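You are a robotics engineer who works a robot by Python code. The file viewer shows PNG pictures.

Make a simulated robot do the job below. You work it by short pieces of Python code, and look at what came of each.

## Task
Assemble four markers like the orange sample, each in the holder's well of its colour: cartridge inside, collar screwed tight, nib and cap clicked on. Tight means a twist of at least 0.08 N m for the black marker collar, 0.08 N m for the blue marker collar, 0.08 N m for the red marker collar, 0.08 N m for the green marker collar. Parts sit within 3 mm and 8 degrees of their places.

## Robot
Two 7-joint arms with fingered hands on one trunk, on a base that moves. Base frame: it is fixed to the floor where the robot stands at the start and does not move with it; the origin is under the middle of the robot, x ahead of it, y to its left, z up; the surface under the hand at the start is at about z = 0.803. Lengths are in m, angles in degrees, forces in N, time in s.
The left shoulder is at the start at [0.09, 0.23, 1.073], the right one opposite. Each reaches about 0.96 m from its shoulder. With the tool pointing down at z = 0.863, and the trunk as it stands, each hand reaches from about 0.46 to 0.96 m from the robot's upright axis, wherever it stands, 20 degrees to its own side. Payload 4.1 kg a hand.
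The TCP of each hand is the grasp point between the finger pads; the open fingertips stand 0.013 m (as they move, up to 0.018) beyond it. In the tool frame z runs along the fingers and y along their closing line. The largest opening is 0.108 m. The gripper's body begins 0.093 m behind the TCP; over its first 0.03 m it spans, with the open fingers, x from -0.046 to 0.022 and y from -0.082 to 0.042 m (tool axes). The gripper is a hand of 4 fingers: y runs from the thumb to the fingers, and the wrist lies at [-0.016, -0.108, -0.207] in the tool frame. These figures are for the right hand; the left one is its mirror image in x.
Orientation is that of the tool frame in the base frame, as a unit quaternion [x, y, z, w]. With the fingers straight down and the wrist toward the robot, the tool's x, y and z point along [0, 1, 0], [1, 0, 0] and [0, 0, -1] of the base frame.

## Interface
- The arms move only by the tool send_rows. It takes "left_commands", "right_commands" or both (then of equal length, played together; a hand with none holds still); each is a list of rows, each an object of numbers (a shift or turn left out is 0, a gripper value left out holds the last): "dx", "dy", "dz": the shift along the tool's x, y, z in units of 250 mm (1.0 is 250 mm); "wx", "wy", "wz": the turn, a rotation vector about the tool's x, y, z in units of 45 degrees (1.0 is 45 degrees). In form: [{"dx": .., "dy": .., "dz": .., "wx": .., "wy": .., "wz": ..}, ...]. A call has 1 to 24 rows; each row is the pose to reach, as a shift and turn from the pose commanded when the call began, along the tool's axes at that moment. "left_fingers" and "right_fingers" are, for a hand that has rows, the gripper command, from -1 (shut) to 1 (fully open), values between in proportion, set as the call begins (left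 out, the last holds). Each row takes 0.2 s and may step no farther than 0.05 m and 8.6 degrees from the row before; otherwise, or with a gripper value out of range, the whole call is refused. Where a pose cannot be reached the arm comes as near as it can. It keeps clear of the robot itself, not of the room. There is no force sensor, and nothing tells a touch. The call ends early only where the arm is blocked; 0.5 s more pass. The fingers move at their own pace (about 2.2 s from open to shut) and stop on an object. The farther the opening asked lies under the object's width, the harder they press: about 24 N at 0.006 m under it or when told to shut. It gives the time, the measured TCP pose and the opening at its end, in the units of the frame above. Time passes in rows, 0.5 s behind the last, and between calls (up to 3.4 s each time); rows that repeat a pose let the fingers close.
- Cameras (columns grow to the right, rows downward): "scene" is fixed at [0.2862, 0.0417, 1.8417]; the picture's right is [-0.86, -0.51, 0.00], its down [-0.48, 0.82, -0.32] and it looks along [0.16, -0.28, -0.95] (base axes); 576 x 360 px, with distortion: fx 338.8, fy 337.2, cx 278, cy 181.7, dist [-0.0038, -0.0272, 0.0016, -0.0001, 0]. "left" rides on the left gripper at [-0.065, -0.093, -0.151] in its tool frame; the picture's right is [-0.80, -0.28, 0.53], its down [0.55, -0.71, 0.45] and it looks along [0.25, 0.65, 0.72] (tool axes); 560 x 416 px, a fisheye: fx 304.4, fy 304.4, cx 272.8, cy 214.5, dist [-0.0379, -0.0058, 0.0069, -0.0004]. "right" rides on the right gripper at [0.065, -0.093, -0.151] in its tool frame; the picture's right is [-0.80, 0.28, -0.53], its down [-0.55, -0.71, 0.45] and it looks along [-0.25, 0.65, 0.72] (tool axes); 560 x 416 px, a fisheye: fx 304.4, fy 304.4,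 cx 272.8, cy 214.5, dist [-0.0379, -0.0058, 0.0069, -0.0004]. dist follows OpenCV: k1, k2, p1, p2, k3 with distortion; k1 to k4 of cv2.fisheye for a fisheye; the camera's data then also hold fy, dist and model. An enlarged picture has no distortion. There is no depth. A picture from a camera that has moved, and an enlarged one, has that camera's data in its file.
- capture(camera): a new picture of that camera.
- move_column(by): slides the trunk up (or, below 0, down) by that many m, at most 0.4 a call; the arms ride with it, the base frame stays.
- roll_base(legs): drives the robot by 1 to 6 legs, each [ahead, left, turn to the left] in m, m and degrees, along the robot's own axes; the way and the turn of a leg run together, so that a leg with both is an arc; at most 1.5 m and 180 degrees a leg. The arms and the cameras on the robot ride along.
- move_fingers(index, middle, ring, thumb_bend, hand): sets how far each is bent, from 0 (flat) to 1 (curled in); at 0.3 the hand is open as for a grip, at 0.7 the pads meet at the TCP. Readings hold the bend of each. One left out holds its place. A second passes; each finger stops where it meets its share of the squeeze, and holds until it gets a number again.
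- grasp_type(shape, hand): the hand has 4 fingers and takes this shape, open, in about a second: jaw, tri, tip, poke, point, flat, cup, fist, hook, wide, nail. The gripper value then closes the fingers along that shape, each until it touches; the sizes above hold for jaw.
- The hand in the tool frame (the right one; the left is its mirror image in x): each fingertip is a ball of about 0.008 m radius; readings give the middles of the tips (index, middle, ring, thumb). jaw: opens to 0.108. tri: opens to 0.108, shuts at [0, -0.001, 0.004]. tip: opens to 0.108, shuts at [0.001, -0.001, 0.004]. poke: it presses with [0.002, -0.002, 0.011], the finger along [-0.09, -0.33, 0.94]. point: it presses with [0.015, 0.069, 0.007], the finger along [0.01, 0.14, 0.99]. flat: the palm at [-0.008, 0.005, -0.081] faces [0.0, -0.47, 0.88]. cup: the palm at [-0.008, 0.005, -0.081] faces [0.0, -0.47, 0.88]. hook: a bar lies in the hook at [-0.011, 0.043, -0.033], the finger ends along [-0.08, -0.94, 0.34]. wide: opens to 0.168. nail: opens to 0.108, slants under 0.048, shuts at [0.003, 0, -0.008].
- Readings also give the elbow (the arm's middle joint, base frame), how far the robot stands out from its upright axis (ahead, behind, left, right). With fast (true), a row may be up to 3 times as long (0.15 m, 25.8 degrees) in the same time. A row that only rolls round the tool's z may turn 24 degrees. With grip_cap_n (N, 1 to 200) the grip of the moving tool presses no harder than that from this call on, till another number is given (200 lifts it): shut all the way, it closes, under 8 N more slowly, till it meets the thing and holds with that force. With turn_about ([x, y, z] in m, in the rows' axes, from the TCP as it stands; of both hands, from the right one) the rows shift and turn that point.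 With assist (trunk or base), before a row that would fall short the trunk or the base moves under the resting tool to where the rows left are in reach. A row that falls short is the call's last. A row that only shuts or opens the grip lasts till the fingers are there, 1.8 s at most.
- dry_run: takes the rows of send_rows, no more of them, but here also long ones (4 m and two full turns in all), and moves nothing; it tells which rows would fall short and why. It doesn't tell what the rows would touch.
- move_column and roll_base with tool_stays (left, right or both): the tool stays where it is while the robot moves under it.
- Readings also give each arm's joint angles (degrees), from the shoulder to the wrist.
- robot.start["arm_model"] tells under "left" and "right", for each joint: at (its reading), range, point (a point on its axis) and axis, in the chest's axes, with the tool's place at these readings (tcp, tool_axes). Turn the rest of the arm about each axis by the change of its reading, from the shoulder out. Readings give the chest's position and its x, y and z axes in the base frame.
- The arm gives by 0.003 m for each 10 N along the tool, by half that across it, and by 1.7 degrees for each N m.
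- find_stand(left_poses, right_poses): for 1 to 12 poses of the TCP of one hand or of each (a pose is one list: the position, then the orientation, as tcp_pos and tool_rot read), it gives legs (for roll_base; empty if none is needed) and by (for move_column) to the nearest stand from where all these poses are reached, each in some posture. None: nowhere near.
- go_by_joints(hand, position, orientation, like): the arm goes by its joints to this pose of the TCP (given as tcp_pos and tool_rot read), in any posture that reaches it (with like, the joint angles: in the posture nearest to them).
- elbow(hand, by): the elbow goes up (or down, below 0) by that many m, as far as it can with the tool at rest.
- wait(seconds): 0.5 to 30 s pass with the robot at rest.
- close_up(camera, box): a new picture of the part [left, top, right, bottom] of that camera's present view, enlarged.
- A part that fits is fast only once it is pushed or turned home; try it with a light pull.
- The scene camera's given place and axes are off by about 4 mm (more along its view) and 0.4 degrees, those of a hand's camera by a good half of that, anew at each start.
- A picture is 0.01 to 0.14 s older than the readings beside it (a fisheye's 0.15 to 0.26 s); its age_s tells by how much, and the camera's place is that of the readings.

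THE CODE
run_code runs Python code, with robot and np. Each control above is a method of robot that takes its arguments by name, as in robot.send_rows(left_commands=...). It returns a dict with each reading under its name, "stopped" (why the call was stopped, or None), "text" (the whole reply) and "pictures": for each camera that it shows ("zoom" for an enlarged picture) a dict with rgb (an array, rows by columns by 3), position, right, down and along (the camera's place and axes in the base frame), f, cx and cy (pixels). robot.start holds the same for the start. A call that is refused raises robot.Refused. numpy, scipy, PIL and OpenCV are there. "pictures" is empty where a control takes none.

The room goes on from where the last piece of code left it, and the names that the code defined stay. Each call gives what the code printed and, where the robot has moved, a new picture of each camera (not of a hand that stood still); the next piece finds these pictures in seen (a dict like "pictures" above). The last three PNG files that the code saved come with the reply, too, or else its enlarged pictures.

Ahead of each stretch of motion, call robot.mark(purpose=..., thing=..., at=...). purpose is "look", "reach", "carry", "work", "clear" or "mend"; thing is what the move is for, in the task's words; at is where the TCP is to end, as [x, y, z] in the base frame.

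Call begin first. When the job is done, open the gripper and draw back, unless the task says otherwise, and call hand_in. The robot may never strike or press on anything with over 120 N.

Request:
begin()

```text
The code runs in /workdir/runs/start0.
time: 0.0
left_tcp_pos: [0.6066, -0.0888, 1.108]
left_tool_rot: [0.707, 0.707, 0.0, -0.001]
left_grip_width: 0.1075
left_shape: jaw
left_bend: [0.3, 0.3, 0.3, 0.3]
left_fingertips: [[-0.0092, 0.0619, 0.0042], [0.01, 0.0617, 0.0046], [0.0278, 0.0623, -0.0001], [0.0076, -0.0611, 0.0022]]
left_joint angles: [114.6, 32.4, -68.1, 76.4, -100.2, 92.6, -111.8]
left_elbow: [0.4311, 0.2524, 1.2554]
right_tcp_pos: [0.3851, -0.4094, 1.0656]
right_tool_rot: [0.707, 0.707, 0.0, -0.001]
right_grip_width: 0.1073
right_shape: jaw
right_bend: [0.3, 0.3, 0.3, 0.3]
right_fingertips: [[0.0085, 0.061, 0.0034], [-0.0096, 0.0614, 0.004], [-0.0275, 0.062, -0.0008], [-0.0072, -0.0603, 0.0019]]
right_joint angles: [-2.9, 92.7, 48.5, 119.2, -83.5, 96.2, -149.2]
right_elbow: [0.0823, -0.6204, 1.0845]
trunk travel left (down, up): [-0.55, 0.39]
robot x, y, heading: [-0.0012, 0.0024, -0.1]
stands out: [0.689, 0.289, 0.318, 0.694]
chest position: [0.0036, -0.0018, 1.0427]
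chest axes: [[1.0, 0.0, -0.0032], [0.0, 1.0, 0.0021], [0.0032, -0.0021, 1.0]]
at 0 s; pictures: scene, right, left
```

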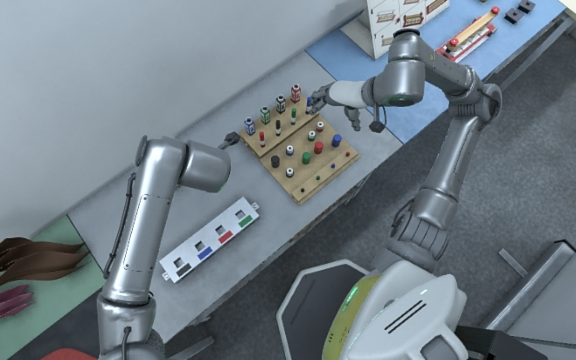

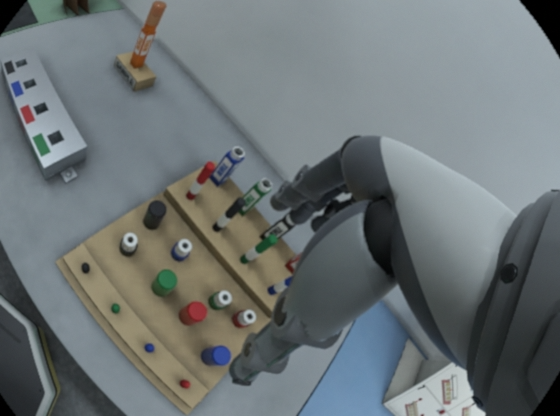

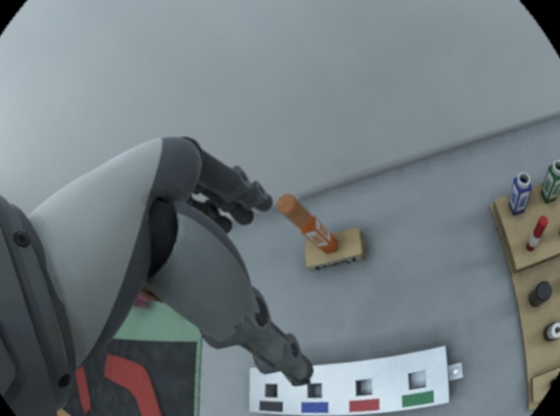

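```python
import json, cv2
from PIL import Image
print(robot.start.keys())
print(json.dumps(robot.start["arm_model"]))
for k,v in robot.start["pictures"].items():
    print(k,{a:b for a,b in v.items() if a!='rgb'})
r=robot.close_up(camera="scene",box=[230,70,370,210]); z1=r["pictures"]["zoom"]; print({a:b for a,b in z1.items() if a!='rgb'}, z1['rgb'].shape)
r=robot.close_up(camera="scene",box=[150,185,270,290]); z2=r["pictures"]["zoom"]
r=robot.close_up(camera="right",box=[50,130,320,416]); z3=r["pictures"]["zoom"]
print(r["text"])
```

```text
dict_keys(['stopped', 'text', 'time', 'left_tcp_pos', 'left_tool_rot', 'left_grip_width', 'left_shape', 'left_bend', 'left_fingertips', 'left_joint angles', 'left_elbow', 'right_tcp_pos', 'right_tool_rot', 'right_grip_width', 'right_shape', 'right_bend', 'right_fingertips', 'right_joint angles', 'right_elbow', 'trunk travel left (down, up)', 'robot x, y, heading', 'stands out', 'chest position', 'chest axes', 'pictures', 'arm_model'])
{"left": {"at": [114.64, 32.36, -68.06, 76.42, -100.18, 92.57, -111.79], "range": [[-66.0, 170.0], [-23.0, 147.0], [-147.0, 147.0], [2.0, 144.0], [-164.0, 164.0], [-115.0, 115.0], [-172.0, 172.0]], "point": [[0.0667, 0.1679, 0.0002], [0.0863, 0.2324, 0.0295], [0.1869, 0.2476, 0.0829], [0.4237, 0.2519, 0.2123], [0.4784, 0.1654, 0.2532], [0.4904, -0.067, 0.2757], [0.5237, -0.0671, 0.232]], "axis": [[0.0009, -0.956, -0.2935], [-0.4198, -0.2667, 0.8676], [-0.8758, -0.1321, -0.4643], [0.4785, -0.1093, -0.8713], [-0.2681, 0.9267, -0.2635], [0.7384, 0.3733, 0.5616], [-0.6061, 0.0024, 0.7954]], "slides": [false, false, false, false, false, false, false], "tcp": [0.5997, -0.0838, 0.0694], "tool_axes": [[-0.0003, 1.0, -0.0032], [1.0, 0.0003, 0.0054], [0.0054, -0.0032, -1.0]]}, "right": {"at": [-2.93, 92.71, 48.52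, 119.23, -83.5, 96.2, -149.2], "range": [[-66.0, 170.0], [-23.0, 147.0], [-147.0, 147.0], [2.0, 144.0], [-164.0, 164.0], [-115.0, 115.0], [-172.0, 172.0]], "point": [[0.0667, -0.1634, 0.0009], [0.0655, -0.237, 0.001], [0.0641, -0.3517, 0.0067], [0.0826, -0.6185, 0.0427], [0.1578, -0.5916, 0.1187], [0.269, -0.421, 0.2334], [0.3023, -0.4211, 0.1896]], "axis": [[-0.001, -0.9547, 0.2976], [-0.9988, 0.0152, 0.0455], [-0.0129, -0.9987, 0.0496], [-0.7177, 0.0438, 0.695], [0.6139, 0.5109, 0.6018], [-0.4078, 0.858, -0.3124], [0.6057, -0.0018, -0.7957]], "slides": [false, false, false, false, false, false, false], "tcp": [0.3782, -0.4053, 0.0269], "tool_axes": [[-0.0005, 1.0, -0.0027], [1.0, 0.0005, 0.0049], [0.0049, -0.0027, -1.0]]}}
scene {'position': array([0.2862, 0.0417, 1.8417]), 'right': array([-0.8629, -0.5054,  0.    ]), 'down': array([-0.4783,  0.8166, -0.3231]), 'along': array([ 0.1633, -0.2788, -0.9464]), 'f': 338.8, 'cx': 278.0, 'cy': 181.7, 'fy': 337.2, 'dist': array([-0.0038, -0.0272,  0.0016, -0.0001,  0.    ]), 'model': 'radial', 'age_s': 0.091}
right {'position': array([ 0.2915, -0.3442,  1.2177]), 'right': array([ 0.2843, -0.7977,  0.5319]), 'down': array([-0.7058, -0.5496, -0.4469]), 'along': array([ 0.6488, -0.2483, -0.7192]), 'f': 304.4, 'cx': 272.8, 'cy': 214.5, 'fy': 304.4, 'dist': array([-0.0379, -0.0058,  0.0069, -0.0004]), 'model': 'fisheye', 'age_s': 0.209}
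left {'position': array([ 0.5151, -0.1536,  1.2591]), 'right': array([-0.2842, -0.7968, -0.5333]), 'down': array([-0.7054,  0.5504, -0.4466]), 'along': array([ 0.6494,  0.2493, -0.7185]), 'f': 304.4, 'cx': 272.8, 'cy': 214.5, 'fy': 304.4, 'dist': array([-0.0379, -0.0058,  0.0069, -0.0004]), 'model': 'fisheye', 'age_s': 0.166}
{'position': array([0.2862, 0.0417, 1.8417]), 'right': array([-0.8629, -0.5054,  0.    ]), 'down': array([-0.4783,  0.8166, -0.3231]), 'along': array([ 0.1633, -0.2788, -0.9464]), 'f': 861.0, 'cx': 231.7, 'cy': 286.1, 'age_s': 0.091} (358, 576, 3)
1.25 times; it has an f, cx and cy of its own
at 0 s; pictures: 002_zoom.png, 003_zoom.png, 004_zoom.png
```

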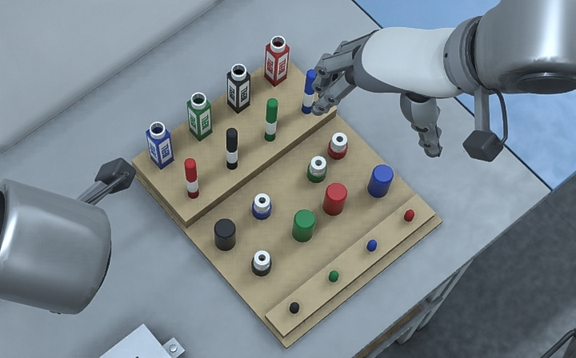

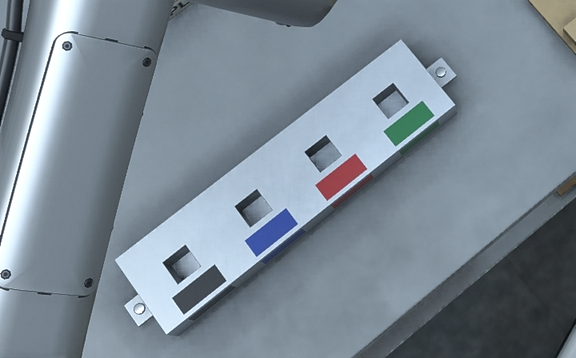

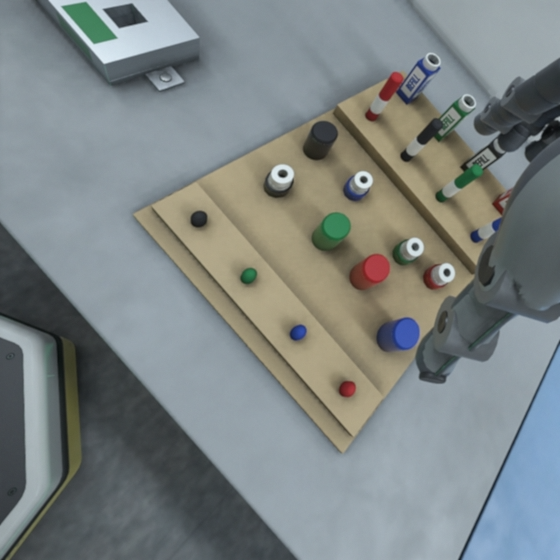

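```python
import os
def zoom(cam,box,name=None,scale=1):
    r=robot.close_up(camera=cam,box=list(map(int,box))); z=r["pictures"]["zoom"]
    if name:
        im=Image.fromarray(z['rgb'])
        if scale!=1: im=im.resize((int(im.width*scale),int(im.height*scale)),Image.BICUBIC)
        im.save(name)
    return z
P0=robot.start["pictures"]
zA=zoom("left",[265,180,375,280],"a.png",1.6)
zB=zoom("right",[175,135,295,255],"b.png",1.6)
zC=zoom("right",[110,0,180,100],"c.png",1.6)
for z in (zA,zB,zC): print({a:b for a,b in z.items() if a!='rgb'}, z['rgb'].shape)
```

```text
{'position': array([ 0.5151, -0.1536,  1.2591]), 'right': array([-0.2842, -0.7968, -0.5333]), 'down': array([-0.7054,  0.5504, -0.4466]), 'along': array([ 0.6494,  0.2493, -0.7185]), 'f': 1462.6, 'cx': 37.7, 'cy': 199.4, 'age_s': 0.166} (560, 560, 3)
{'position': array([ 0.2915, -0.3442,  1.2177]), 'right': array([ 0.2843, -0.7977,  0.5319]), 'down': array([-0.7058, -0.5496, -0.4469]), 'along': array([ 0.6488, -0.2483, -0.7192]), 'f': 1337.7, 'cx': 459.4, 'cy': 373.3, 'age_s': 0.209} (560, 560, 3)
{'position': array([ 0.2915, -0.3442,  1.2177]), 'right': array([ 0.2843, -0.7977,  0.5319]), 'down': array([-0.7058, -0.5496, -0.4469]), 'along': array([ 0.6488, -0.2483, -0.7192]), 'f': 904.3, 'cx': 785.4, 'cy': 933.5, 'age_s': 0.209} (560, 560, 3)
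at 0 s; pictures: a.png, b.png, c.png
```

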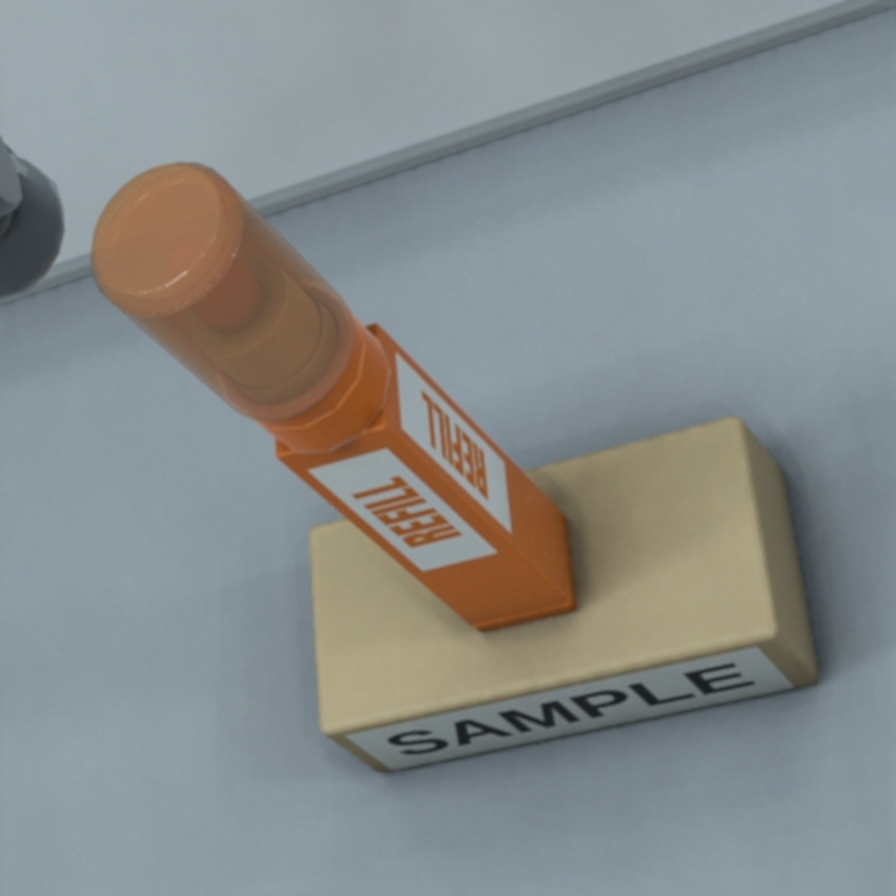

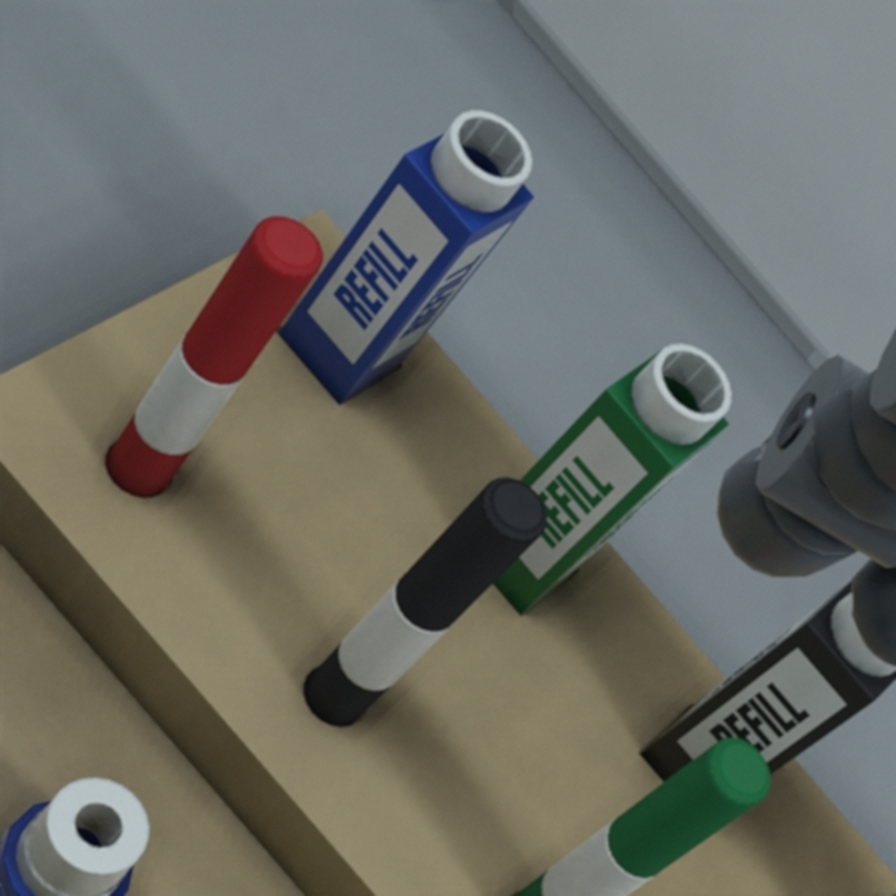

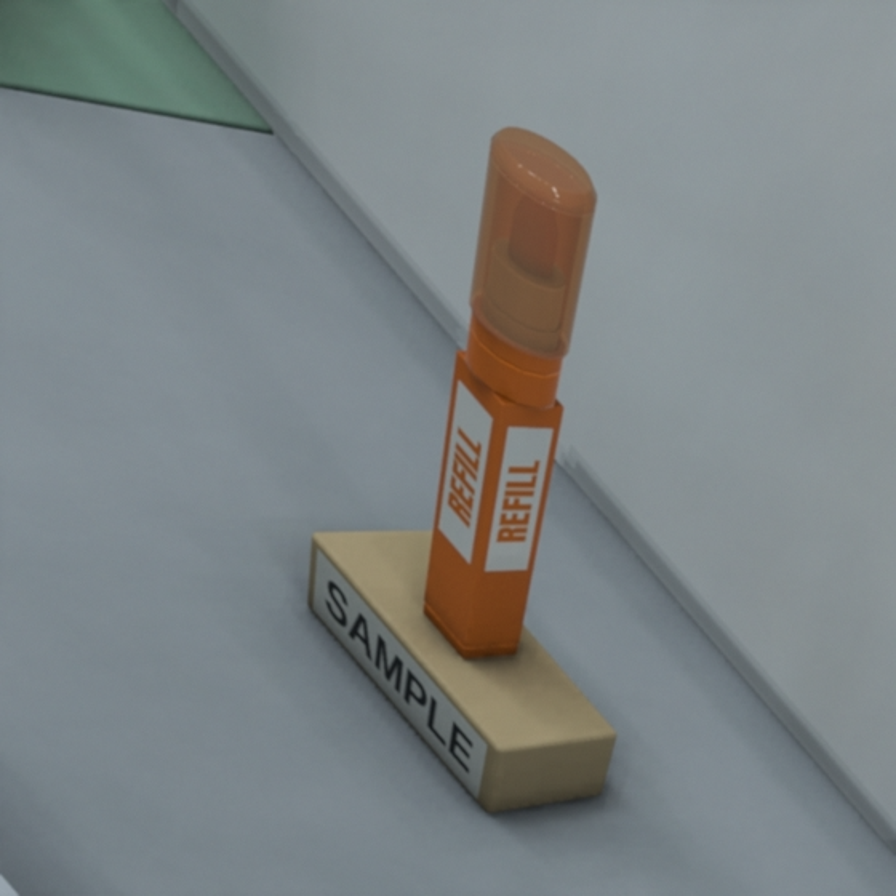

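```python
zD=zoom("right",[105,190,205,300],"a.png",1.6)
zE=zoom("right",[170,270,270,400],"b.png",1.6)
zF=zoom("left",[340,335,470,416],"c.png",1.6)
for z in (zD,zE,zF): print({a:b for a,b in z.items() if a!='rgb'}, z['rgb'].shape)
```

```text
{'position': array([ 0.2915, -0.3442,  1.2177]), 'right': array([ 0.2843, -0.7977,  0.5319]), 'down': array([-0.7058, -0.5496, -0.4469]), 'along': array([ 0.6488, -0.2483, -0.7192]), 'f': 1329.2, 'cx': 861.1, 'cy': 121.5, 'age_s': 0.209} (560, 560, 3)
{'position': array([ 0.2915, -0.3442,  1.2177]), 'right': array([ 0.2843, -0.7977,  0.5319]), 'down': array([-0.7058, -0.5496, -0.4469]), 'along': array([ 0.6488, -0.2483, -0.7192]), 'f': 985.4, 'cx': 490.0, 'cy': -182.0, 'age_s': 0.209} (560, 560, 3)
{'position': array([ 0.5151, -0.1536,  1.2591]), 'right': array([-0.2842, -0.7968, -0.5333]), 'down': array([-0.7054,  0.5504, -0.4466]), 'along': array([ 0.6494,  0.2493, -0.7185]), 'f': 738.2, 'cx': -177.0, 'cy': -255.0, 'age_s': 0.166} (560, 560, 3)
at 0 s; pictures: a.png, b.png, c.png
```

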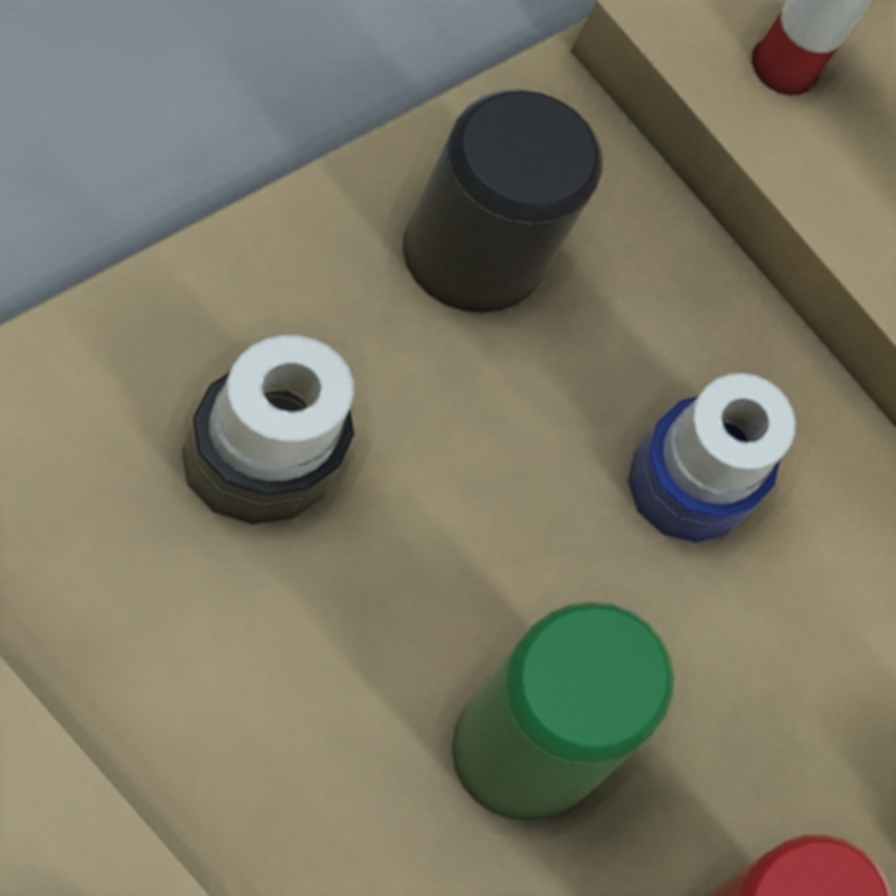

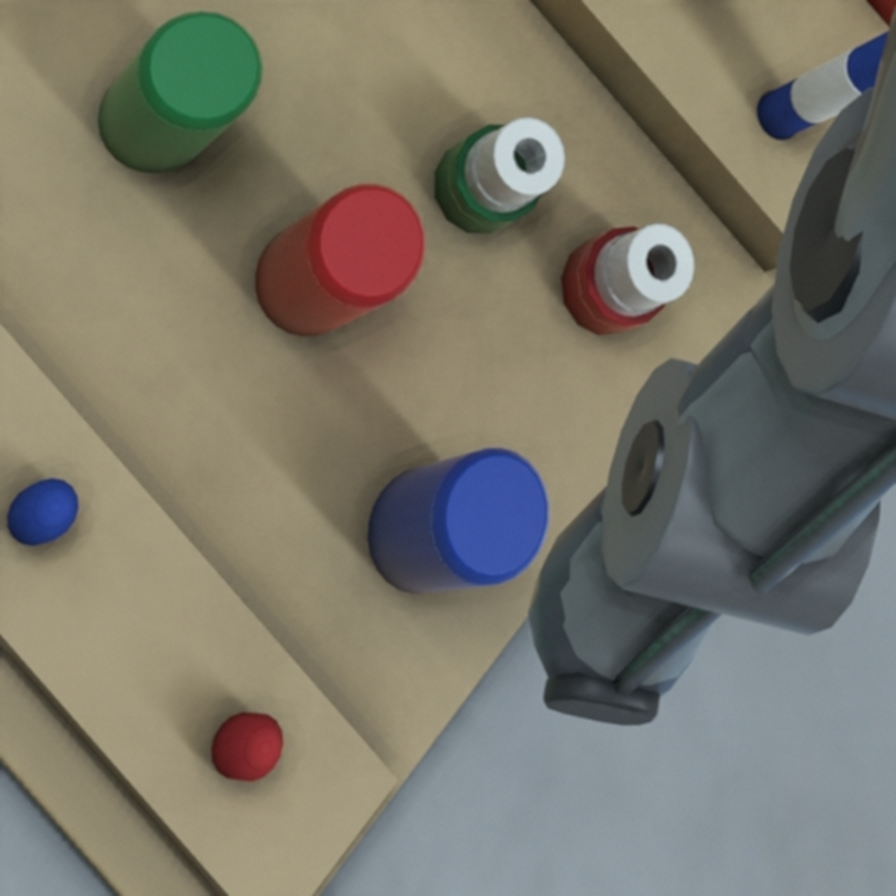

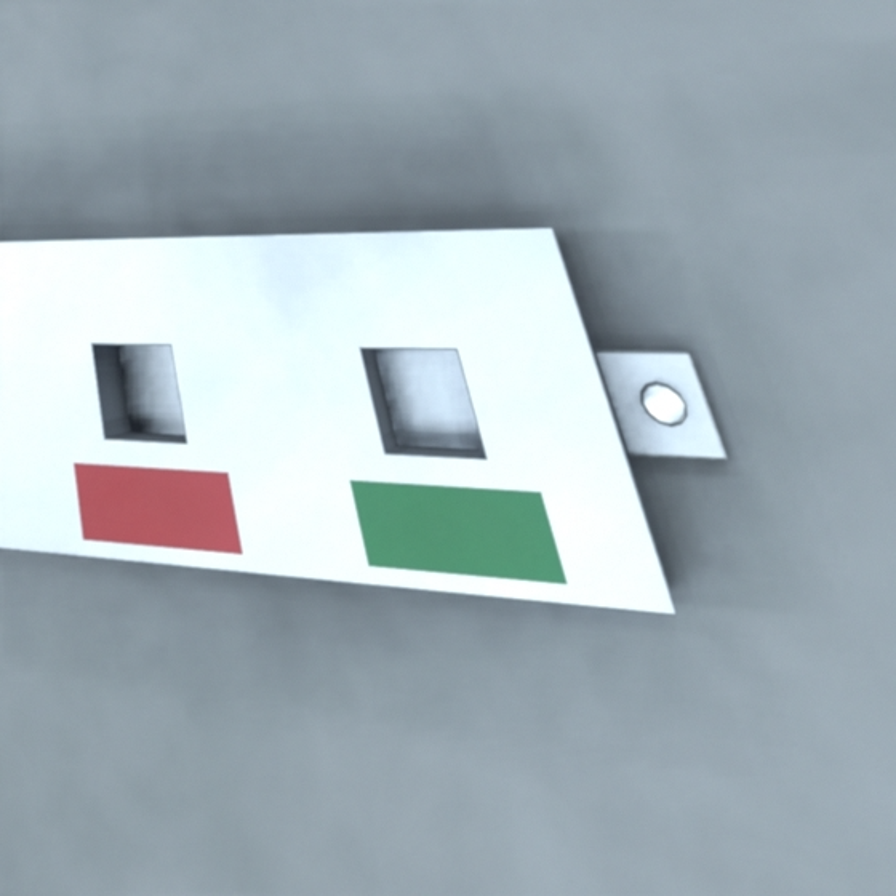

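```python
zS1=zoom("scene",[235,80,310,160],"a.png",2)
zS2=zoom("scene",[262,115,362,205],"b.png",2)
zS3=zoom("scene",[155,195,265,285],"c.png",2)
for z in (zS1,zS2,zS3): print({a:b for a,b in z.items() if a!='rgb'}, z['rgb'].shape)
```

```text
{'position': array([0.2862, 0.0417, 1.8417]), 'right': array([-0.8629, -0.5054,  0.    ]), 'down': array([-0.4783,  0.8166, -0.3231]), 'along': array([ 0.1633, -0.2788, -0.9464]), 'f': 1505.9, 'cx': 312.2, 'cy': 455.3, 'age_s': 0.091} (358, 576, 3)
{'position': array([0.2862, 0.0417, 1.8417]), 'right': array([-0.8629, -0.5054,  0.    ]), 'down': array([-0.4783,  0.8166, -0.3231]), 'along': array([ 0.1633, -0.2788, -0.9464]), 'f': 1341.2, 'cx': 153.1, 'cy': 265.7, 'age_s': 0.091} (358, 576, 3)
{'position': array([0.2862, 0.0417, 1.8417]), 'right': array([-0.8629, -0.5054,  0.    ]), 'down': array([-0.4783,  0.8166, -0.3231]), 'along': array([ 0.1633, -0.2788, -0.9464]), 'f': 1342.5, 'cx': 557.6, 'cy': -52.9, 'age_s': 0.091} (358, 576, 3)
at 0 s; pictures: a.png, b.png, c.png
```

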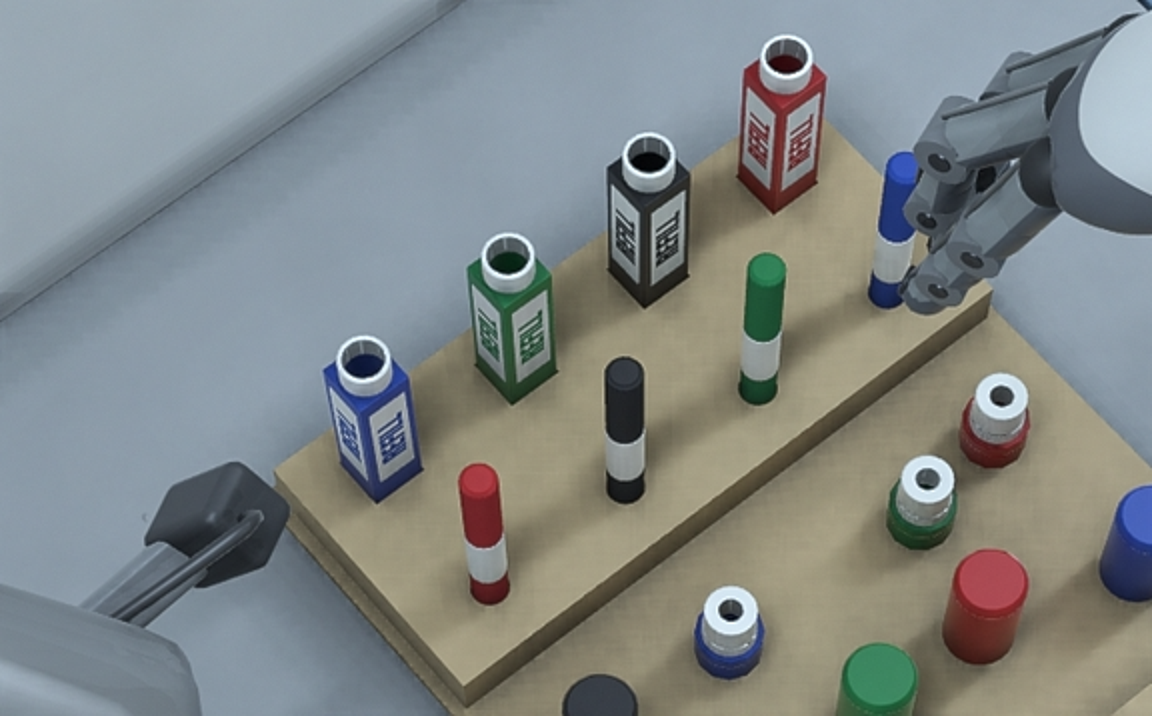

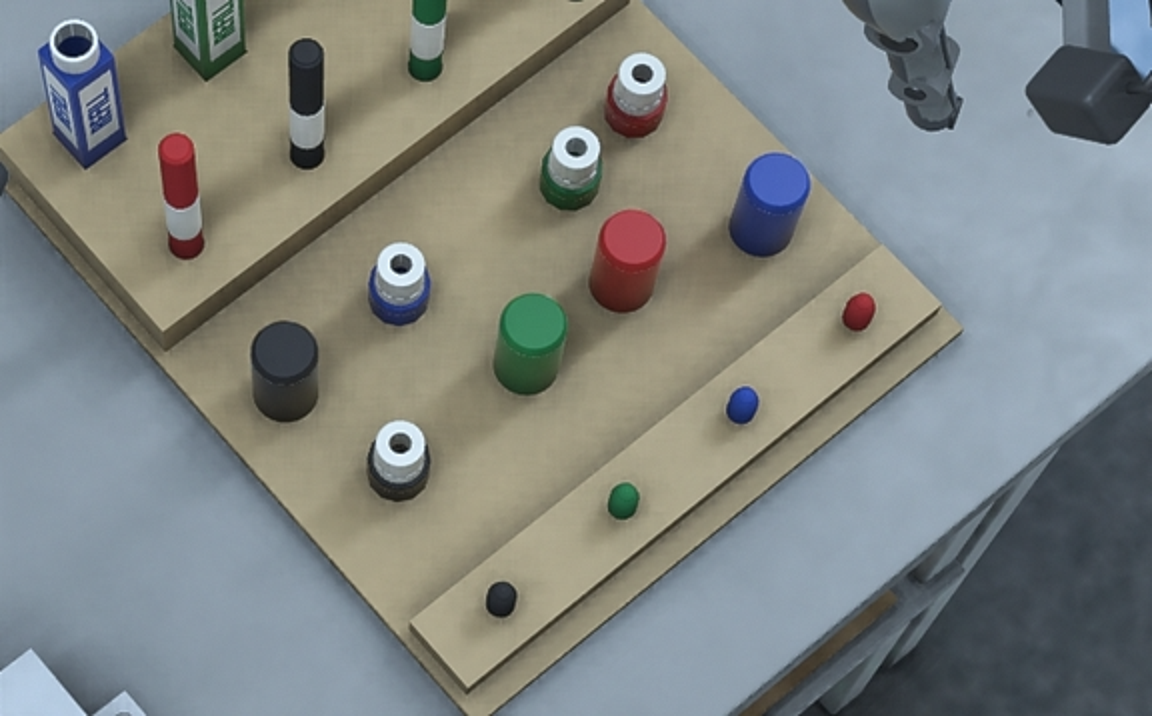

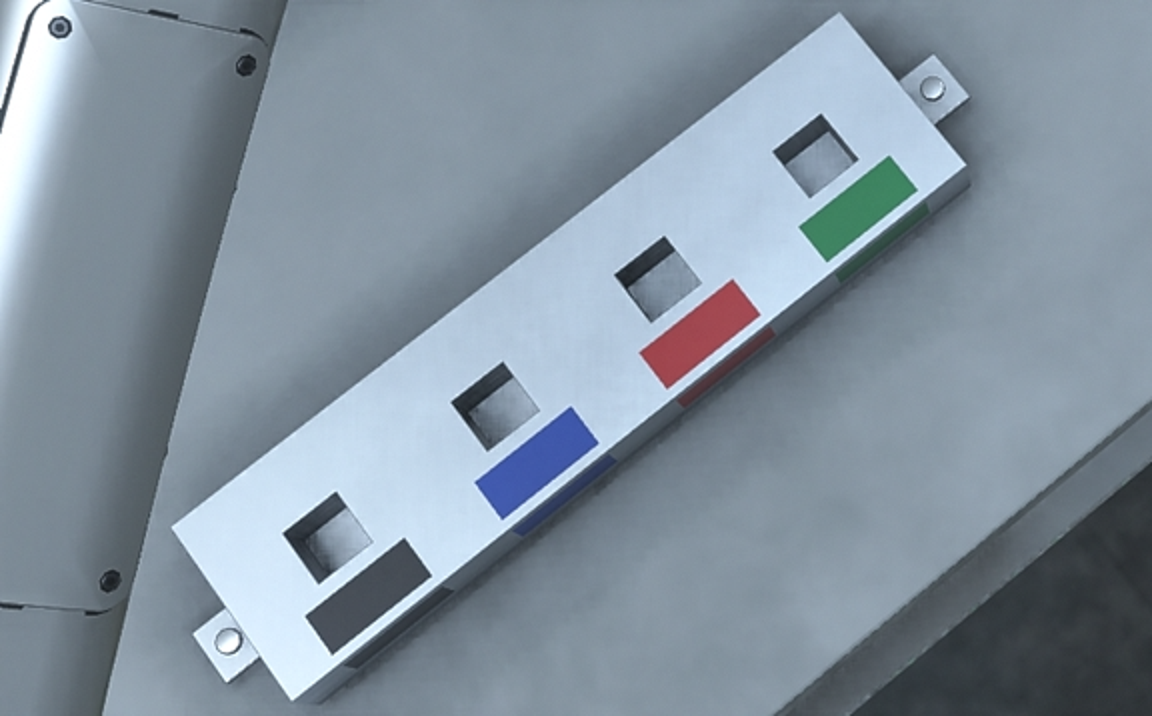

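```python
from scipy.spatial.transform import Rotation as Rot
from scipy.optimize import least_squares
np.set_printoptions(precision=4,suppress=True,linewidth=160)
def camR(c):
    M=np.array([c['right'],c['down'],c['along']]).T
    U,_,Vt=np.linalg.svd(M); return U@Vt
def ray(c,u,v,s=1):
    u=(u+.5)/s-.5; v=(v+.5)/s-.5
    f=c['f']; fy=c.get('fy',f)
    if 'model' in c:
        K=np.array([[f,0,c['cx']],[0,fy,c['cy']],[0,0,1.]])
        p=np.array([[[u,v]]],float)
        q=(cv2.fisheye.undistortPoints(p,K,np.array(c['dist'])) if c['model']=='fisheye' else cv2.undistortPoints(p,K,np.array(c['dist'])))[0,0]
        d=np.array([q[0],q[1],1])
    else: d=np.array([(u-c['cx'])/f,(v-c['cy'])/f,1])
    d=camR(c)@d
    return np.array(c['position']),d/np.linalg.norm(d)
def proj(c,P,s=1):
    P=np.atleast_2d(P); X=(P-c['position'])@camR(c)
    f=c['f']; fy=c.get('fy',f)
    if 'model' in c:
        K=np.array([[f,0,c['cx']],[0,fy,c['cy']],[0,0,1.]])
        if c['model']=='fisheye': uv=cv2.fisheye.projectPoints(X[None].astype(float),np.zeros(3),np.zeros(3),K,np.array(c['dist']))[0][0]
        else: uv=cv2.projectPoints(X.astype(float),np.zeros(3),np.zeros(3),K,np.array(c['dist']))[0][:,0]
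    else: uv=np.c_[c['cx']+f*X[:,0]/X[:,2],c['cy']+f*X[:,1]/X[:,2]]
    return (uv+.5)*s-.5
def tri(*rays):
    A=np.zeros((3,3));b=np.zeros(3)
    for o,d in rays:
        M=np.eye(3)-np.outer(d,d);A+=M;b+=M@o
    p=np.linalg.solve(A,b)
    return p,[round(1000*np.linalg.norm(np.cross(p-o,d)),1) for o,d in rays]
def onz(r,z):
    o,d=r; return o+d*(z-o[2])/d[2]
T={
'barrel blue top':[ray(zS1,363,358,2),ray(zB,489,147,1.6)],
'barrel green top':[ray(zS1,508,255,2),ray(zB,692,382,1.6)],
'cart red top':[ray(zS1,478,479,2),ray(zB,288,246,1.6)],
'cart black top':[ray(zS1,624,372,2),ray(zB,516,508,1.6)],
'cart green top':[ray(zS1,767,268,2),ray(zB,739,772,1.6)],
'col black':[ray(zS2,400,443,2),ray(zD,291,387,1.6)],
'col blue':[ray(zS2,401,264,2),ray(zD,745,420,1.6)],
'col green':[ray(zS2,576,147,2),ray(zE,530,156,1.6)],
'col red':[ray(zS2,643,73,2),ray(zE,661,262,1.6)],
'cap black':[ray(zS2,284,349,2),ray(zD,527,150,1.6)],
'cap green':[ray(zS2,533,321,2),ray(zD,594,676,1.6),ray(zE,203,67,1.6)],
'cap red':[ray(zS2,632,238,2),ray(zE,371,243,1.6)],
'cap blue':[ray(zS2,778,179,2),ray(zE,495,515,1.6)],
'nib blue':[ray(zS2,743,404,2),ray(zE,44,511,1.6)],
'nib red':[ray(zS2,859,311,2),ray(zE,248,746,1.6)],
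'nibbar corner':[ray(zS2,880,243,2),ray(zE,397,781,1.6)],
'step corner top':[ray(zS2,165,331,2),ray(zD,597,5,1.6)],
'step corner bot':[ray(zS2,167,348,2),ray(zD,573,48,1.6)],
'barrel blue base':[ray(zS1,377,501,2),ray(zB,283,331,1.6)],
'holder c1':[ray(zS3,839,12,2),ray(zF,553,229,1.6)],
'holder c2':[ray(zS3,966,165,2),ray(zF,674,613,1.6)],
'well g 1':[ray(zS3,822,114,2),ray(zF,458,348,1.6)],
'well g 2':[ray(zS3,858,159,2),ray(zF,486,459,1.6)],
'well g 3':[ray(zS3,810,198,2),ray(zF,385,454,1.6)],
'well g 4':[ray(zS3,773,152,2),ray(zF,360,348,1.6)],
'screw':[ray(zS3,932,88,2),ray(zF,663,403,1.6)],
'sample top':[ray(zA,160,232,1.6),ray(zC,545,163,1.6)],
'sample stand':[ray(zA,775,636,1.6),ray(zC,492,748,1.6)],
'sample stand b':[ray(zA,817,682,1.6),ray(zC,490,812,1.6)],
'sample barrel bot':[ray(zA,575,606,1.6),ray(zC,466,656,1.6)],
'sample barrel top':[ray(zA,387,424,1.6),ray(zC,499,402,1.6)],
}
for k,v in T.items(): print(k,*tri(*v))
```

```text
barrel blue top [ 0.6275 -0.3613  0.9152] [np.float64(1.1), np.float64(1.1)]
barrel green top [ 0.6045 -0.4209  0.9167] [np.float64(1.0), np.float64(1.0)]
cart red top [ 0.5677 -0.3398  0.92  ] [np.float64(1.3), np.float64(1.3)]
cart black top [ 0.5448 -0.3993  0.9219] [np.float64(1.3), np.float64(1.3)]
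cart green top [ 0.5216 -0.4582  0.9237] [np.float64(0.7), np.float64(0.7)]
col black [ 0.447  -0.3036  0.8472] [np.float64(2.6), np.float64(2.6)]
col blue [ 0.4838 -0.3701  0.8505] [np.float64(2.3), np.float64(2.3)]
col green [ 0.4466 -0.4495  0.8558] [np.float64(2.0), np.float64(2.0)]
col red [ 0.4373 -0.4893  0.8626] [np.float64(1.5), np.float64(1.5)]
cap black [ 0.5039 -0.311   0.8583] [np.float64(1.9), np.float64(1.9)]
cap green [ 0.425  -0.3711  0.8607] [np.float64(2.9), np.float64(1.5), np.float64(1.4)]
cap red [ 0.4073 -0.4218  0.8627] [np.float64(2.4), np.float64(2.4)]
cap blue [ 0.3675 -0.4687  0.8738] [np.float64(2.0), np.float64(2.0)]
nib blue [ 0.3388 -0.3926  0.833 ] [np.float64(3.1), np.float64(3.1)]
nib red [ 0.3166 -0.4519  0.8348] [np.float64(3.1), np.float64(3.1)]
nibbar corner [ 0.3224 -0.4864  0.8299] [np.float64(2.6), np.float64(2.6)]
step corner top [ 0.555  -0.3019  0.8352] [np.float64(2.2), np.float64(2.2)]
step corner bot [ 0.555  -0.3018  0.8173] [np.float64(2.1), np.float64(2.1)]
barrel blue base [ 0.6209 -0.348   0.8376] [np.float64(2.3), np.float64(2.3)]
holder c1 [ 0.5361 -0.1614  0.8115] [np.float64(2.5), np.float64(2.5)]
holder c2 [ 0.4587 -0.1327  0.8164] [np.float64(2.5), np.float64(2.5)]
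well g 1 [ 0.5194 -0.1219  0.8145] [np.float64(3.1), np.float64(3.1)]
well g 2 [ 0.4963 -0.1131  0.8191] [np.float64(2.8), np.float64(2.8)]
well g 3 [ 0.5042 -0.0904  0.8206] [np.float64(3.1), np.float64(3.1)]
well g 4 [ 0.5271 -0.0987  0.8192] [np.float64(3.4), np.float64(3.4)]
screw [ 0.4931 -0.1591  0.7815] [np.float64(2.4), np.float64(2.4)]
sample top [ 0.7653 -0.0793  0.9851] [np.float64(0.9), np.float64(0.9)]
sample stand [ 0.7264 -0.1157  0.8307] [np.float64(1.7), np.float64(1.7)]
sample stand b [ 0.728  -0.1167  0.8025] [np.float64(0.3), np.float64(0.3)]
sample barrel bot [ 0.7542 -0.0854  0.8329] [np.float64(0.6), np.float64(0.6)]
sample barrel top [ 0.7521 -0.0854  0.9241] [np.float64(1.6), np.float64(1.6)]
at 0 s; pictures: none, as the robot has not moved
```

```python
AM=robot.start["arm_model"]
S0=robot.start
def fk(hand,q,chest=None,allp=False):
    m=AM[hand]; R=np.eye(3); t=np.zeros(3); pts=[];axs=[]
    for i in range(7):
        a=np.array(m['axis'][i]);a=a/np.linalg.norm(a);p=np.array(m['point'][i])
        pts.append(R@p+t);axs.append(R@a)
        Ri=Rot.from_rotvec(a*np.radians(q[i]-m['at'][i])).as_matrix()
        t=R@(p-Ri@p)+t; R=R@Ri
    P=R@np.array(m['tcp'])+t; Q=R@np.array(m['tool_axes']).T
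    cp,cR=chest if chest is not None else (np.array(S0['chest position']),np.array(S0['chest axes']).T)
    if allp: return cR@P+cp,cR@Q,np.array(pts)@cR.T+cp,np.array(axs)@cR.T
    return cR@P+cp,cR@Q
def Rdown(yaw):
    # fingers down, tool y along heading yaw (deg)
    c,s=np.cos(np.radians(yaw)),np.sin(np.radians(yaw))
    return np.array([[-s,c,0],[c,s,0],[0,0,-1.]]).T
def ik(hand,P,R,q0,chest=None,it=60,w=0.02):
    rg=np.array(AM[hand]['range']);q=np.array(q0,float);mid=rg.mean(1);half=(rg[:,1]-rg[:,0])/2
    for k in range(it):
        p,Q,pts,axs=fk(hand,q,chest,True)
        e=np.r_[P-p,0.3*Rot.from_matrix(R@Q.T).as_rotvec()]
        J=np.r_[np.cross(axs,p-pts).T,0.3*axs.T]
        Ji=J.T@np.linalg.inv(J@J.T+1e-4*np.eye(6))
        x=(q-mid)/half
        dq=Ji@e+(np.eye(7)-Ji@J)@(-w*5*x**5)*(k<it-8)
        dq=np.degrees(dq); dq*=min(1,10/np.abs(dq).max())
        q=np.clip(q+dq,rg[:,0]+1,rg[:,1]-1)
    p,Q=fk(hand,q,chest)
    return q,np.linalg.norm(P-p),np.degrees(Rot.from_matrix(R@Q.T).magnitude())
print(fk('right',S0['right_joint angles']))
for name,P in dict(green=[0.512,-0.106,0.92],black=[0.59,0.105,0.92],barrelR=[0.56,-0.54,0.9],nibK=[0.38,-0.275,0.83],nibR=[0.317,-0.452,0.83]).items():
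    print(name)
    qs,_,_=ik('right',np.array(P),Rdown(0),S0['right_joint angles'])
    out=[]
    for sg in (-1,1):
        q=qs
        for yaw in range(0,sg*200,sg*20):
            q,e,a=ik('right',np.array(P),Rdown(yaw),q,it=30)
            if e>0.002 or a>1: break
            out.append((yaw,np.round(q),np.round(fk('right',q,allp=True)[2][3],2)))
    for o in sorted(out,key=lambda o:o[0]): print('  ',*o)
```

```text
(array([ 0.382 , -0.4072,  1.0676]), array([[-0.0003,  1.    ,  0.0019],
       [ 1.    ,  0.0003, -0.    ],
       [-0.    ,  0.0019, -1.    ]]))
green
black
barrelR
nibK
nibR
   -20 [ -43.   70.   51.  141. -115.   78. -136.] [-0.07 -0.59  0.98]
   0 [ -45.   66.   51.  134. -104.   69. -165.] [-0.1  -0.58  0.97]
   0 [ -45.   66.   51.  134. -104.   69. -165.] [-0.1  -0.58  0.97]
at 0 s; pictures: none, as the robot has not moved
```

```python
import time
def ik(hand,P,R,q0,chest=None,margin=2,wreg=1e-4):
    rg=np.array(AM[hand]['range']);q0=np.clip(np.array(q0,float),rg[:,0]+margin+.01,rg[:,1]-margin-.01)
    def f(q):
        p,Q=fk(hand,q,chest)
        return np.r_[p-P,0.3*Rot.from_matrix(Q@R.T).as_rotvec(),wreg*np.radians(q-q0)*10]
    def J(q):
        p,Q,pts,axs=fk(hand,q,chest,True)
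        return np.r_[np.cross(axs,p-pts).T,0.3*axs.T,wreg*10*np.eye(7)]*np.pi/180
    s=least_squares(f,q0,J,bounds=(rg[:,0]+margin,rg[:,1]-margin),max_nfev=40)
    p,Q=fk(hand,s.x,chest)
    return s.x,np.linalg.norm(P-p),np.degrees(Rot.from_matrix(R@Q.T).magnitude())
rng=np.random.default_rng(0)
def sols(hand,P,R,n=12,chest=None):
    rg=np.array(AM[hand]['range']);out=[]
    for i in range(n):
        q,e,a=ik(hand,np.array(P),R,rng.uniform(rg[:,0],rg[:,1]),chest)
        if e<.001 and a<.5: out.append(q)
    return out
t=time.time()
for name,P in dict(green=[0.512,-0.106,0.92],barrelR=[0.56,-0.54,0.9]).items():
    print(name)
    for yaw in range(-120,181,30):
        ss=sols('right',P,Rdown(yaw),10)
        print(yaw,len(ss))
        for q in ss[:4]: print('    ',np.round(q),np.round(fk('right',q,allp=True)[2][3],2))
print(time.time()-t)
```

```text
green
-120 3
     [ 137.   25. -145.   92.  -33.   82.  -21.] [ 0.36 -0.18  1.34]
     [105.  39. -94.  88. -66. 113.   5.] [ 0.45 -0.31  1.19]
     [ 104.   41.  -83.  109.  124. -113. -151.] [ 0.44 -0.32  1.19]
-90 3
     [ 138.   30. -123.  118.  125.  -77.  170.] [ 0.35 -0.21  1.36]
     [ 147.   21. -135.  116.  136.  -65.  160.] [ 0.31 -0.14  1.38]
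     [106.  40. -90.  97. -80. 113. -17.] [ 0.44 -0.32  1.2 ]
-60 2
     [ 101.   46.  -81.  132.   92. -113.  164.] [ 0.44 -0.36  1.18]
     [101.  44. -80. 109. -96. 113. -39.] [ 0.44 -0.35  1.18]
-30 3
     [  96.   53.  -80.  141.   74. -105.  136.] [ 0.42 -0.41  1.16]
     [  96.   53.  -80.  141.   74. -105.  136.] [ 0.42 -0.41  1.16]
     [ 124.   49. -108.  118.  -96.   77.  -59.] [ 0.38 -0.35  1.3 ]
0 2
     [ 144.   46. -136.  123. -100.   37.  -77.] [ 0.3  -0.3   1.39]
     [  76.   54.  -49.  124. -117.  101. -102.] [ 0.41 -0.45  1.07]
30 3
     [ 129.   64. -122.  122.  -96.   33. -123.] [ 0.32 -0.43  1.31]
     [  49.   35.  -25.  142.   55. -113.   49.] [ 0.39 -0.4   0.87]
     [  51.   38.  -27.  142.   57. -110.   51.] [ 0.38 -0.42  0.89]
60 6
     [ 115.   71. -115.  116.  -62.   29.  170.] [ 0.32 -0.48  1.25]
     [-64. 145.  71. 129.  95. -30.  22.] [ 0.29 -0.48  1.24]
     [  47.   36.  -17.  135.   74. -103.   20.] [ 0.38 -0.42  0.87]
     [ 131.   64. -141.  120.  -31.   14.  141.] [ 0.31 -0.44  1.31]
90 7
     [ 52.  41. -19. 125.  95. -97.  -9.] [ 0.38 -0.44  0.91]
     [137. -20. 145. 126.  90. 104.  22.] [0.32 0.04 1.22]
     [  48.   28.   -8.  125.   89. -113.   -8.] [ 0.39 -0.37  0.85]
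     [ 89.  68. -84. 106. -53.  53. 133.] [ 0.36 -0.5   1.14]
120 6
     [ 138.   39. -145.   99. -162.  -57. -116.] [ 0.35 -0.27  1.36]
     [132. -21. 139. 115.  75. 113.   0.] [0.34 0.04 1.2 ]
     [ 138.   39. -145.   99. -162.  -57. -116.] [ 0.35 -0.27  1.36]
     [ 74.  55. -60.  94. -57.  82. 112.] [ 0.4  -0.46  1.05]
150 5
     [ 67.  38. -41.  83. -67. 113.  95.] [ 0.44 -0.38  0.98]
     [100.  55. -83. 102. 144. -82. -88.] [ 0.41 -0.41  1.18]
     [ 86.  51. -76.  86. -47.  93.  82.] [ 0.43 -0.42  1.1 ]
     [102.  55. -87. 102. 146. -81. -90.] [ 0.41 -0.41  1.2 ]
180 3
     [136. -21. 145.  99.  46. 106. -41.] [0.32 0.05 1.21]
     [ 83.  42. -69.  80. -57. 113.  62.] [ 0.45 -0.37  1.07]
     [136. -21. 145.  99.  46. 106. -41.] [0.32 0.05 1.21]
barrelR
-120 9
     [  85.   83.  -86.  103.   86. -113.  155.] [ 0.28 -0.56  1.15]
     [  84.   81.  -83.   79. -104.  113.  -50.] [ 0.29 -0.55  1.14]
     [  69.    3.   61.   79.  -88. -103.   55.] [ 0.45 -0.21  0.92]
     [  63.    8.   49.   79.  -78. -112.   56.] [ 0.44 -0.24  0.89]
-90 5
     [ 105.   89. -114.  115.   75.  -92.  134.] [ 0.24 -0.56  1.2 ]
     [  55.    9.   40.   92.  -60. -110.   31.] [ 0.42 -0.26  0.85]
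     [  66.   86.  -56.   93. -118.  108.  -75.] [ 0.25 -0.58  1.11]
     [ 126.   81. -144.  114.   81.  -79.  136.] [ 0.25 -0.52  1.26]
-60 10
     [ 121.   11.  135.   99. -103.  -30.  -20.] [ 0.43 -0.16  1.24]
     [ 122.   93. -130.   99. -106.   69.  -91.] [ 0.2  -0.56  1.23]
     [ -64.  126.   57.   92. -103.   71.  -94.] [ 0.19 -0.56  1.21]
     [ 75.  -2.  71. 101. -64. -87. -13.] [ 0.45 -0.17  0.95]
-30 10
     [132.  31. 145.  99. -93. -29. -72.] [ 0.38 -0.26  1.33]
     [ -64.  118.   57.   93.  -97.   52. -128.] [ 0.15 -0.58  1.19]
     [  99.  103. -104.  100. -103.   56. -127.] [ 0.15 -0.59  1.18]
     [ 61. 105. -69. 122.  62. -60.  77.] [ 0.13 -0.6   1.15]
0 4
     [132.  37. 145. 116. 104.  48.  54.] [ 0.37 -0.31  1.33]
     [-27. 140. -18. 104.  17.  11. 115.] [ 0.18 -0.5   1.3 ]
     [111.  18. 125. 116. 114.  80.  64.] [ 0.45 -0.22  1.19]
     [ 115.  108. -126.  117.   79.  -40.   36.] [ 0.12 -0.6   1.18]
30 7
     [ 48. 102. -60.  84. -48.  50. 133.] [ 0.14 -0.61  1.13]
     [ 94.  19. 109. 105. 114. 113.  50.] [ 0.47 -0.27  1.09]
     [-58. 118.  49.  97. 129. -42. -28.] [ 0.14 -0.58  1.19]
     [-36. 139. -13.  94.  26.  36.  82.] [ 0.2  -0.51  1.28]
60 7
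     [ 62.  95. -75.  72. -37.  70.  99.] [ 0.19 -0.6   1.12]
     [  99.   29.  113.   67.  -76. -113. -129.] [ 0.46 -0.32  1.14]
     [ 105.   96. -113.   86.  145.  -62.  -68.] [ 0.2  -0.58  1.19]
     [ 100.   29.  115.   67.  -79. -111. -130.] [ 0.46 -0.32  1.15]
90 5
     [103.  33. 122.  77.  73. 113.   7.] [ 0.45 -0.34  1.17]
     [ 106.   83. -145.   62.  -10.   83.   57.] [ 0.27 -0.55  1.19]
     [ 80.  88. -79.  73. 141. -88. -89.] [ 0.24 -0.58  1.14]
     [110.  39. 133.  76.  63. 103.  11.] [ 0.42 -0.36  1.21]
120 4
     [ 72.  77. -78.  45. -51. 113.  47.] [ 0.3  -0.55  1.09]
     [ 77.  78. -89.  45. -45. 111.  45.] [ 0.3  -0.55  1.11]
     [104.  35. 127.  66.  55. 113. -13.] [ 0.44 -0.35  1.18]
     [ 72.  77. -78.  45. -51. 113.  47.] [ 0.3  -0.55  1.09]
150 7
     [  93.   74.  -99.   64.  134. -113. -142.] [ 0.33 -0.52  1.16]
     [106.  33. 130.  62.  39. 108. -36.] [ 0.44 -0.33  1.18]
     [  93.   74.  -99.   64.  134. -113. -142.] [ 0.33 -0.52  1.16]
     [ 100.   70. -137.   46.  -34.  110.    9.] [ 0.34 -0.5   1.17]
180 3
     [  98.   70. -122.   51.  -59.  113.  -11.] [ 0.34 -0.5   1.17]
     [  98.   70. -122.   51.  -59.  113.  -11.] [ 0.34 -0.5   1.17]
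     [  98.   70. -122.   51.  -59.  113.  -11.] [ 0.34 -0.5   1.17]
7.573797225952148
at 0 s; pictures: none, as the robot has not moved
```

```python
zN=zoom("scene",[296,160,336,200],"a.png",2)
zN2=zoom("right",[66,250,126,320],"b.png",1.6)
zN3=zoom("right",[135,0,180,45],"c.png",1.6)
for z in (zN,zN2,zN3): print({a:b for a,b in z.items() if a!='rgb'}, z['rgb'].shape)
```

```text
{'position': array([0.2862, 0.0417, 1.8417]), 'right': array([-0.8629, -0.5054,  0.    ]), 'down': array([-0.4783,  0.8166, -0.3231]), 'along': array([ 0.1633, -0.2788, -0.9464]), 'f': 3018.4, 'cx': -50.6, 'cy': 194.3, 'age_s': 0.091} (358, 576, 3)
{'position': array([ 0.2915, -0.3442,  1.2177]), 'right': array([ 0.2843, -0.7977,  0.5319]), 'down': array([-0.7058, -0.5496, -0.4469]), 'along': array([ 0.6488, -0.2483, -0.7192]), 'f': 1594.7, 'cx': 1408.4, 'cy': -182.3, 'age_s': 0.209} (560, 560, 3)
{'position': array([ 0.2915, -0.3442,  1.2177]), 'right': array([ 0.2843, -0.7977,  0.5319]), 'down': array([-0.7058, -0.5496, -0.4469]), 'along': array([ 0.6488, -0.2483, -0.7192]), 'f': 1743.3, 'cx': 1144.7, 'cy': 1710.9, 'age_s': 0.209} (560, 560, 3)
at 0 s; pictures: a.png, b.png, c.png
```

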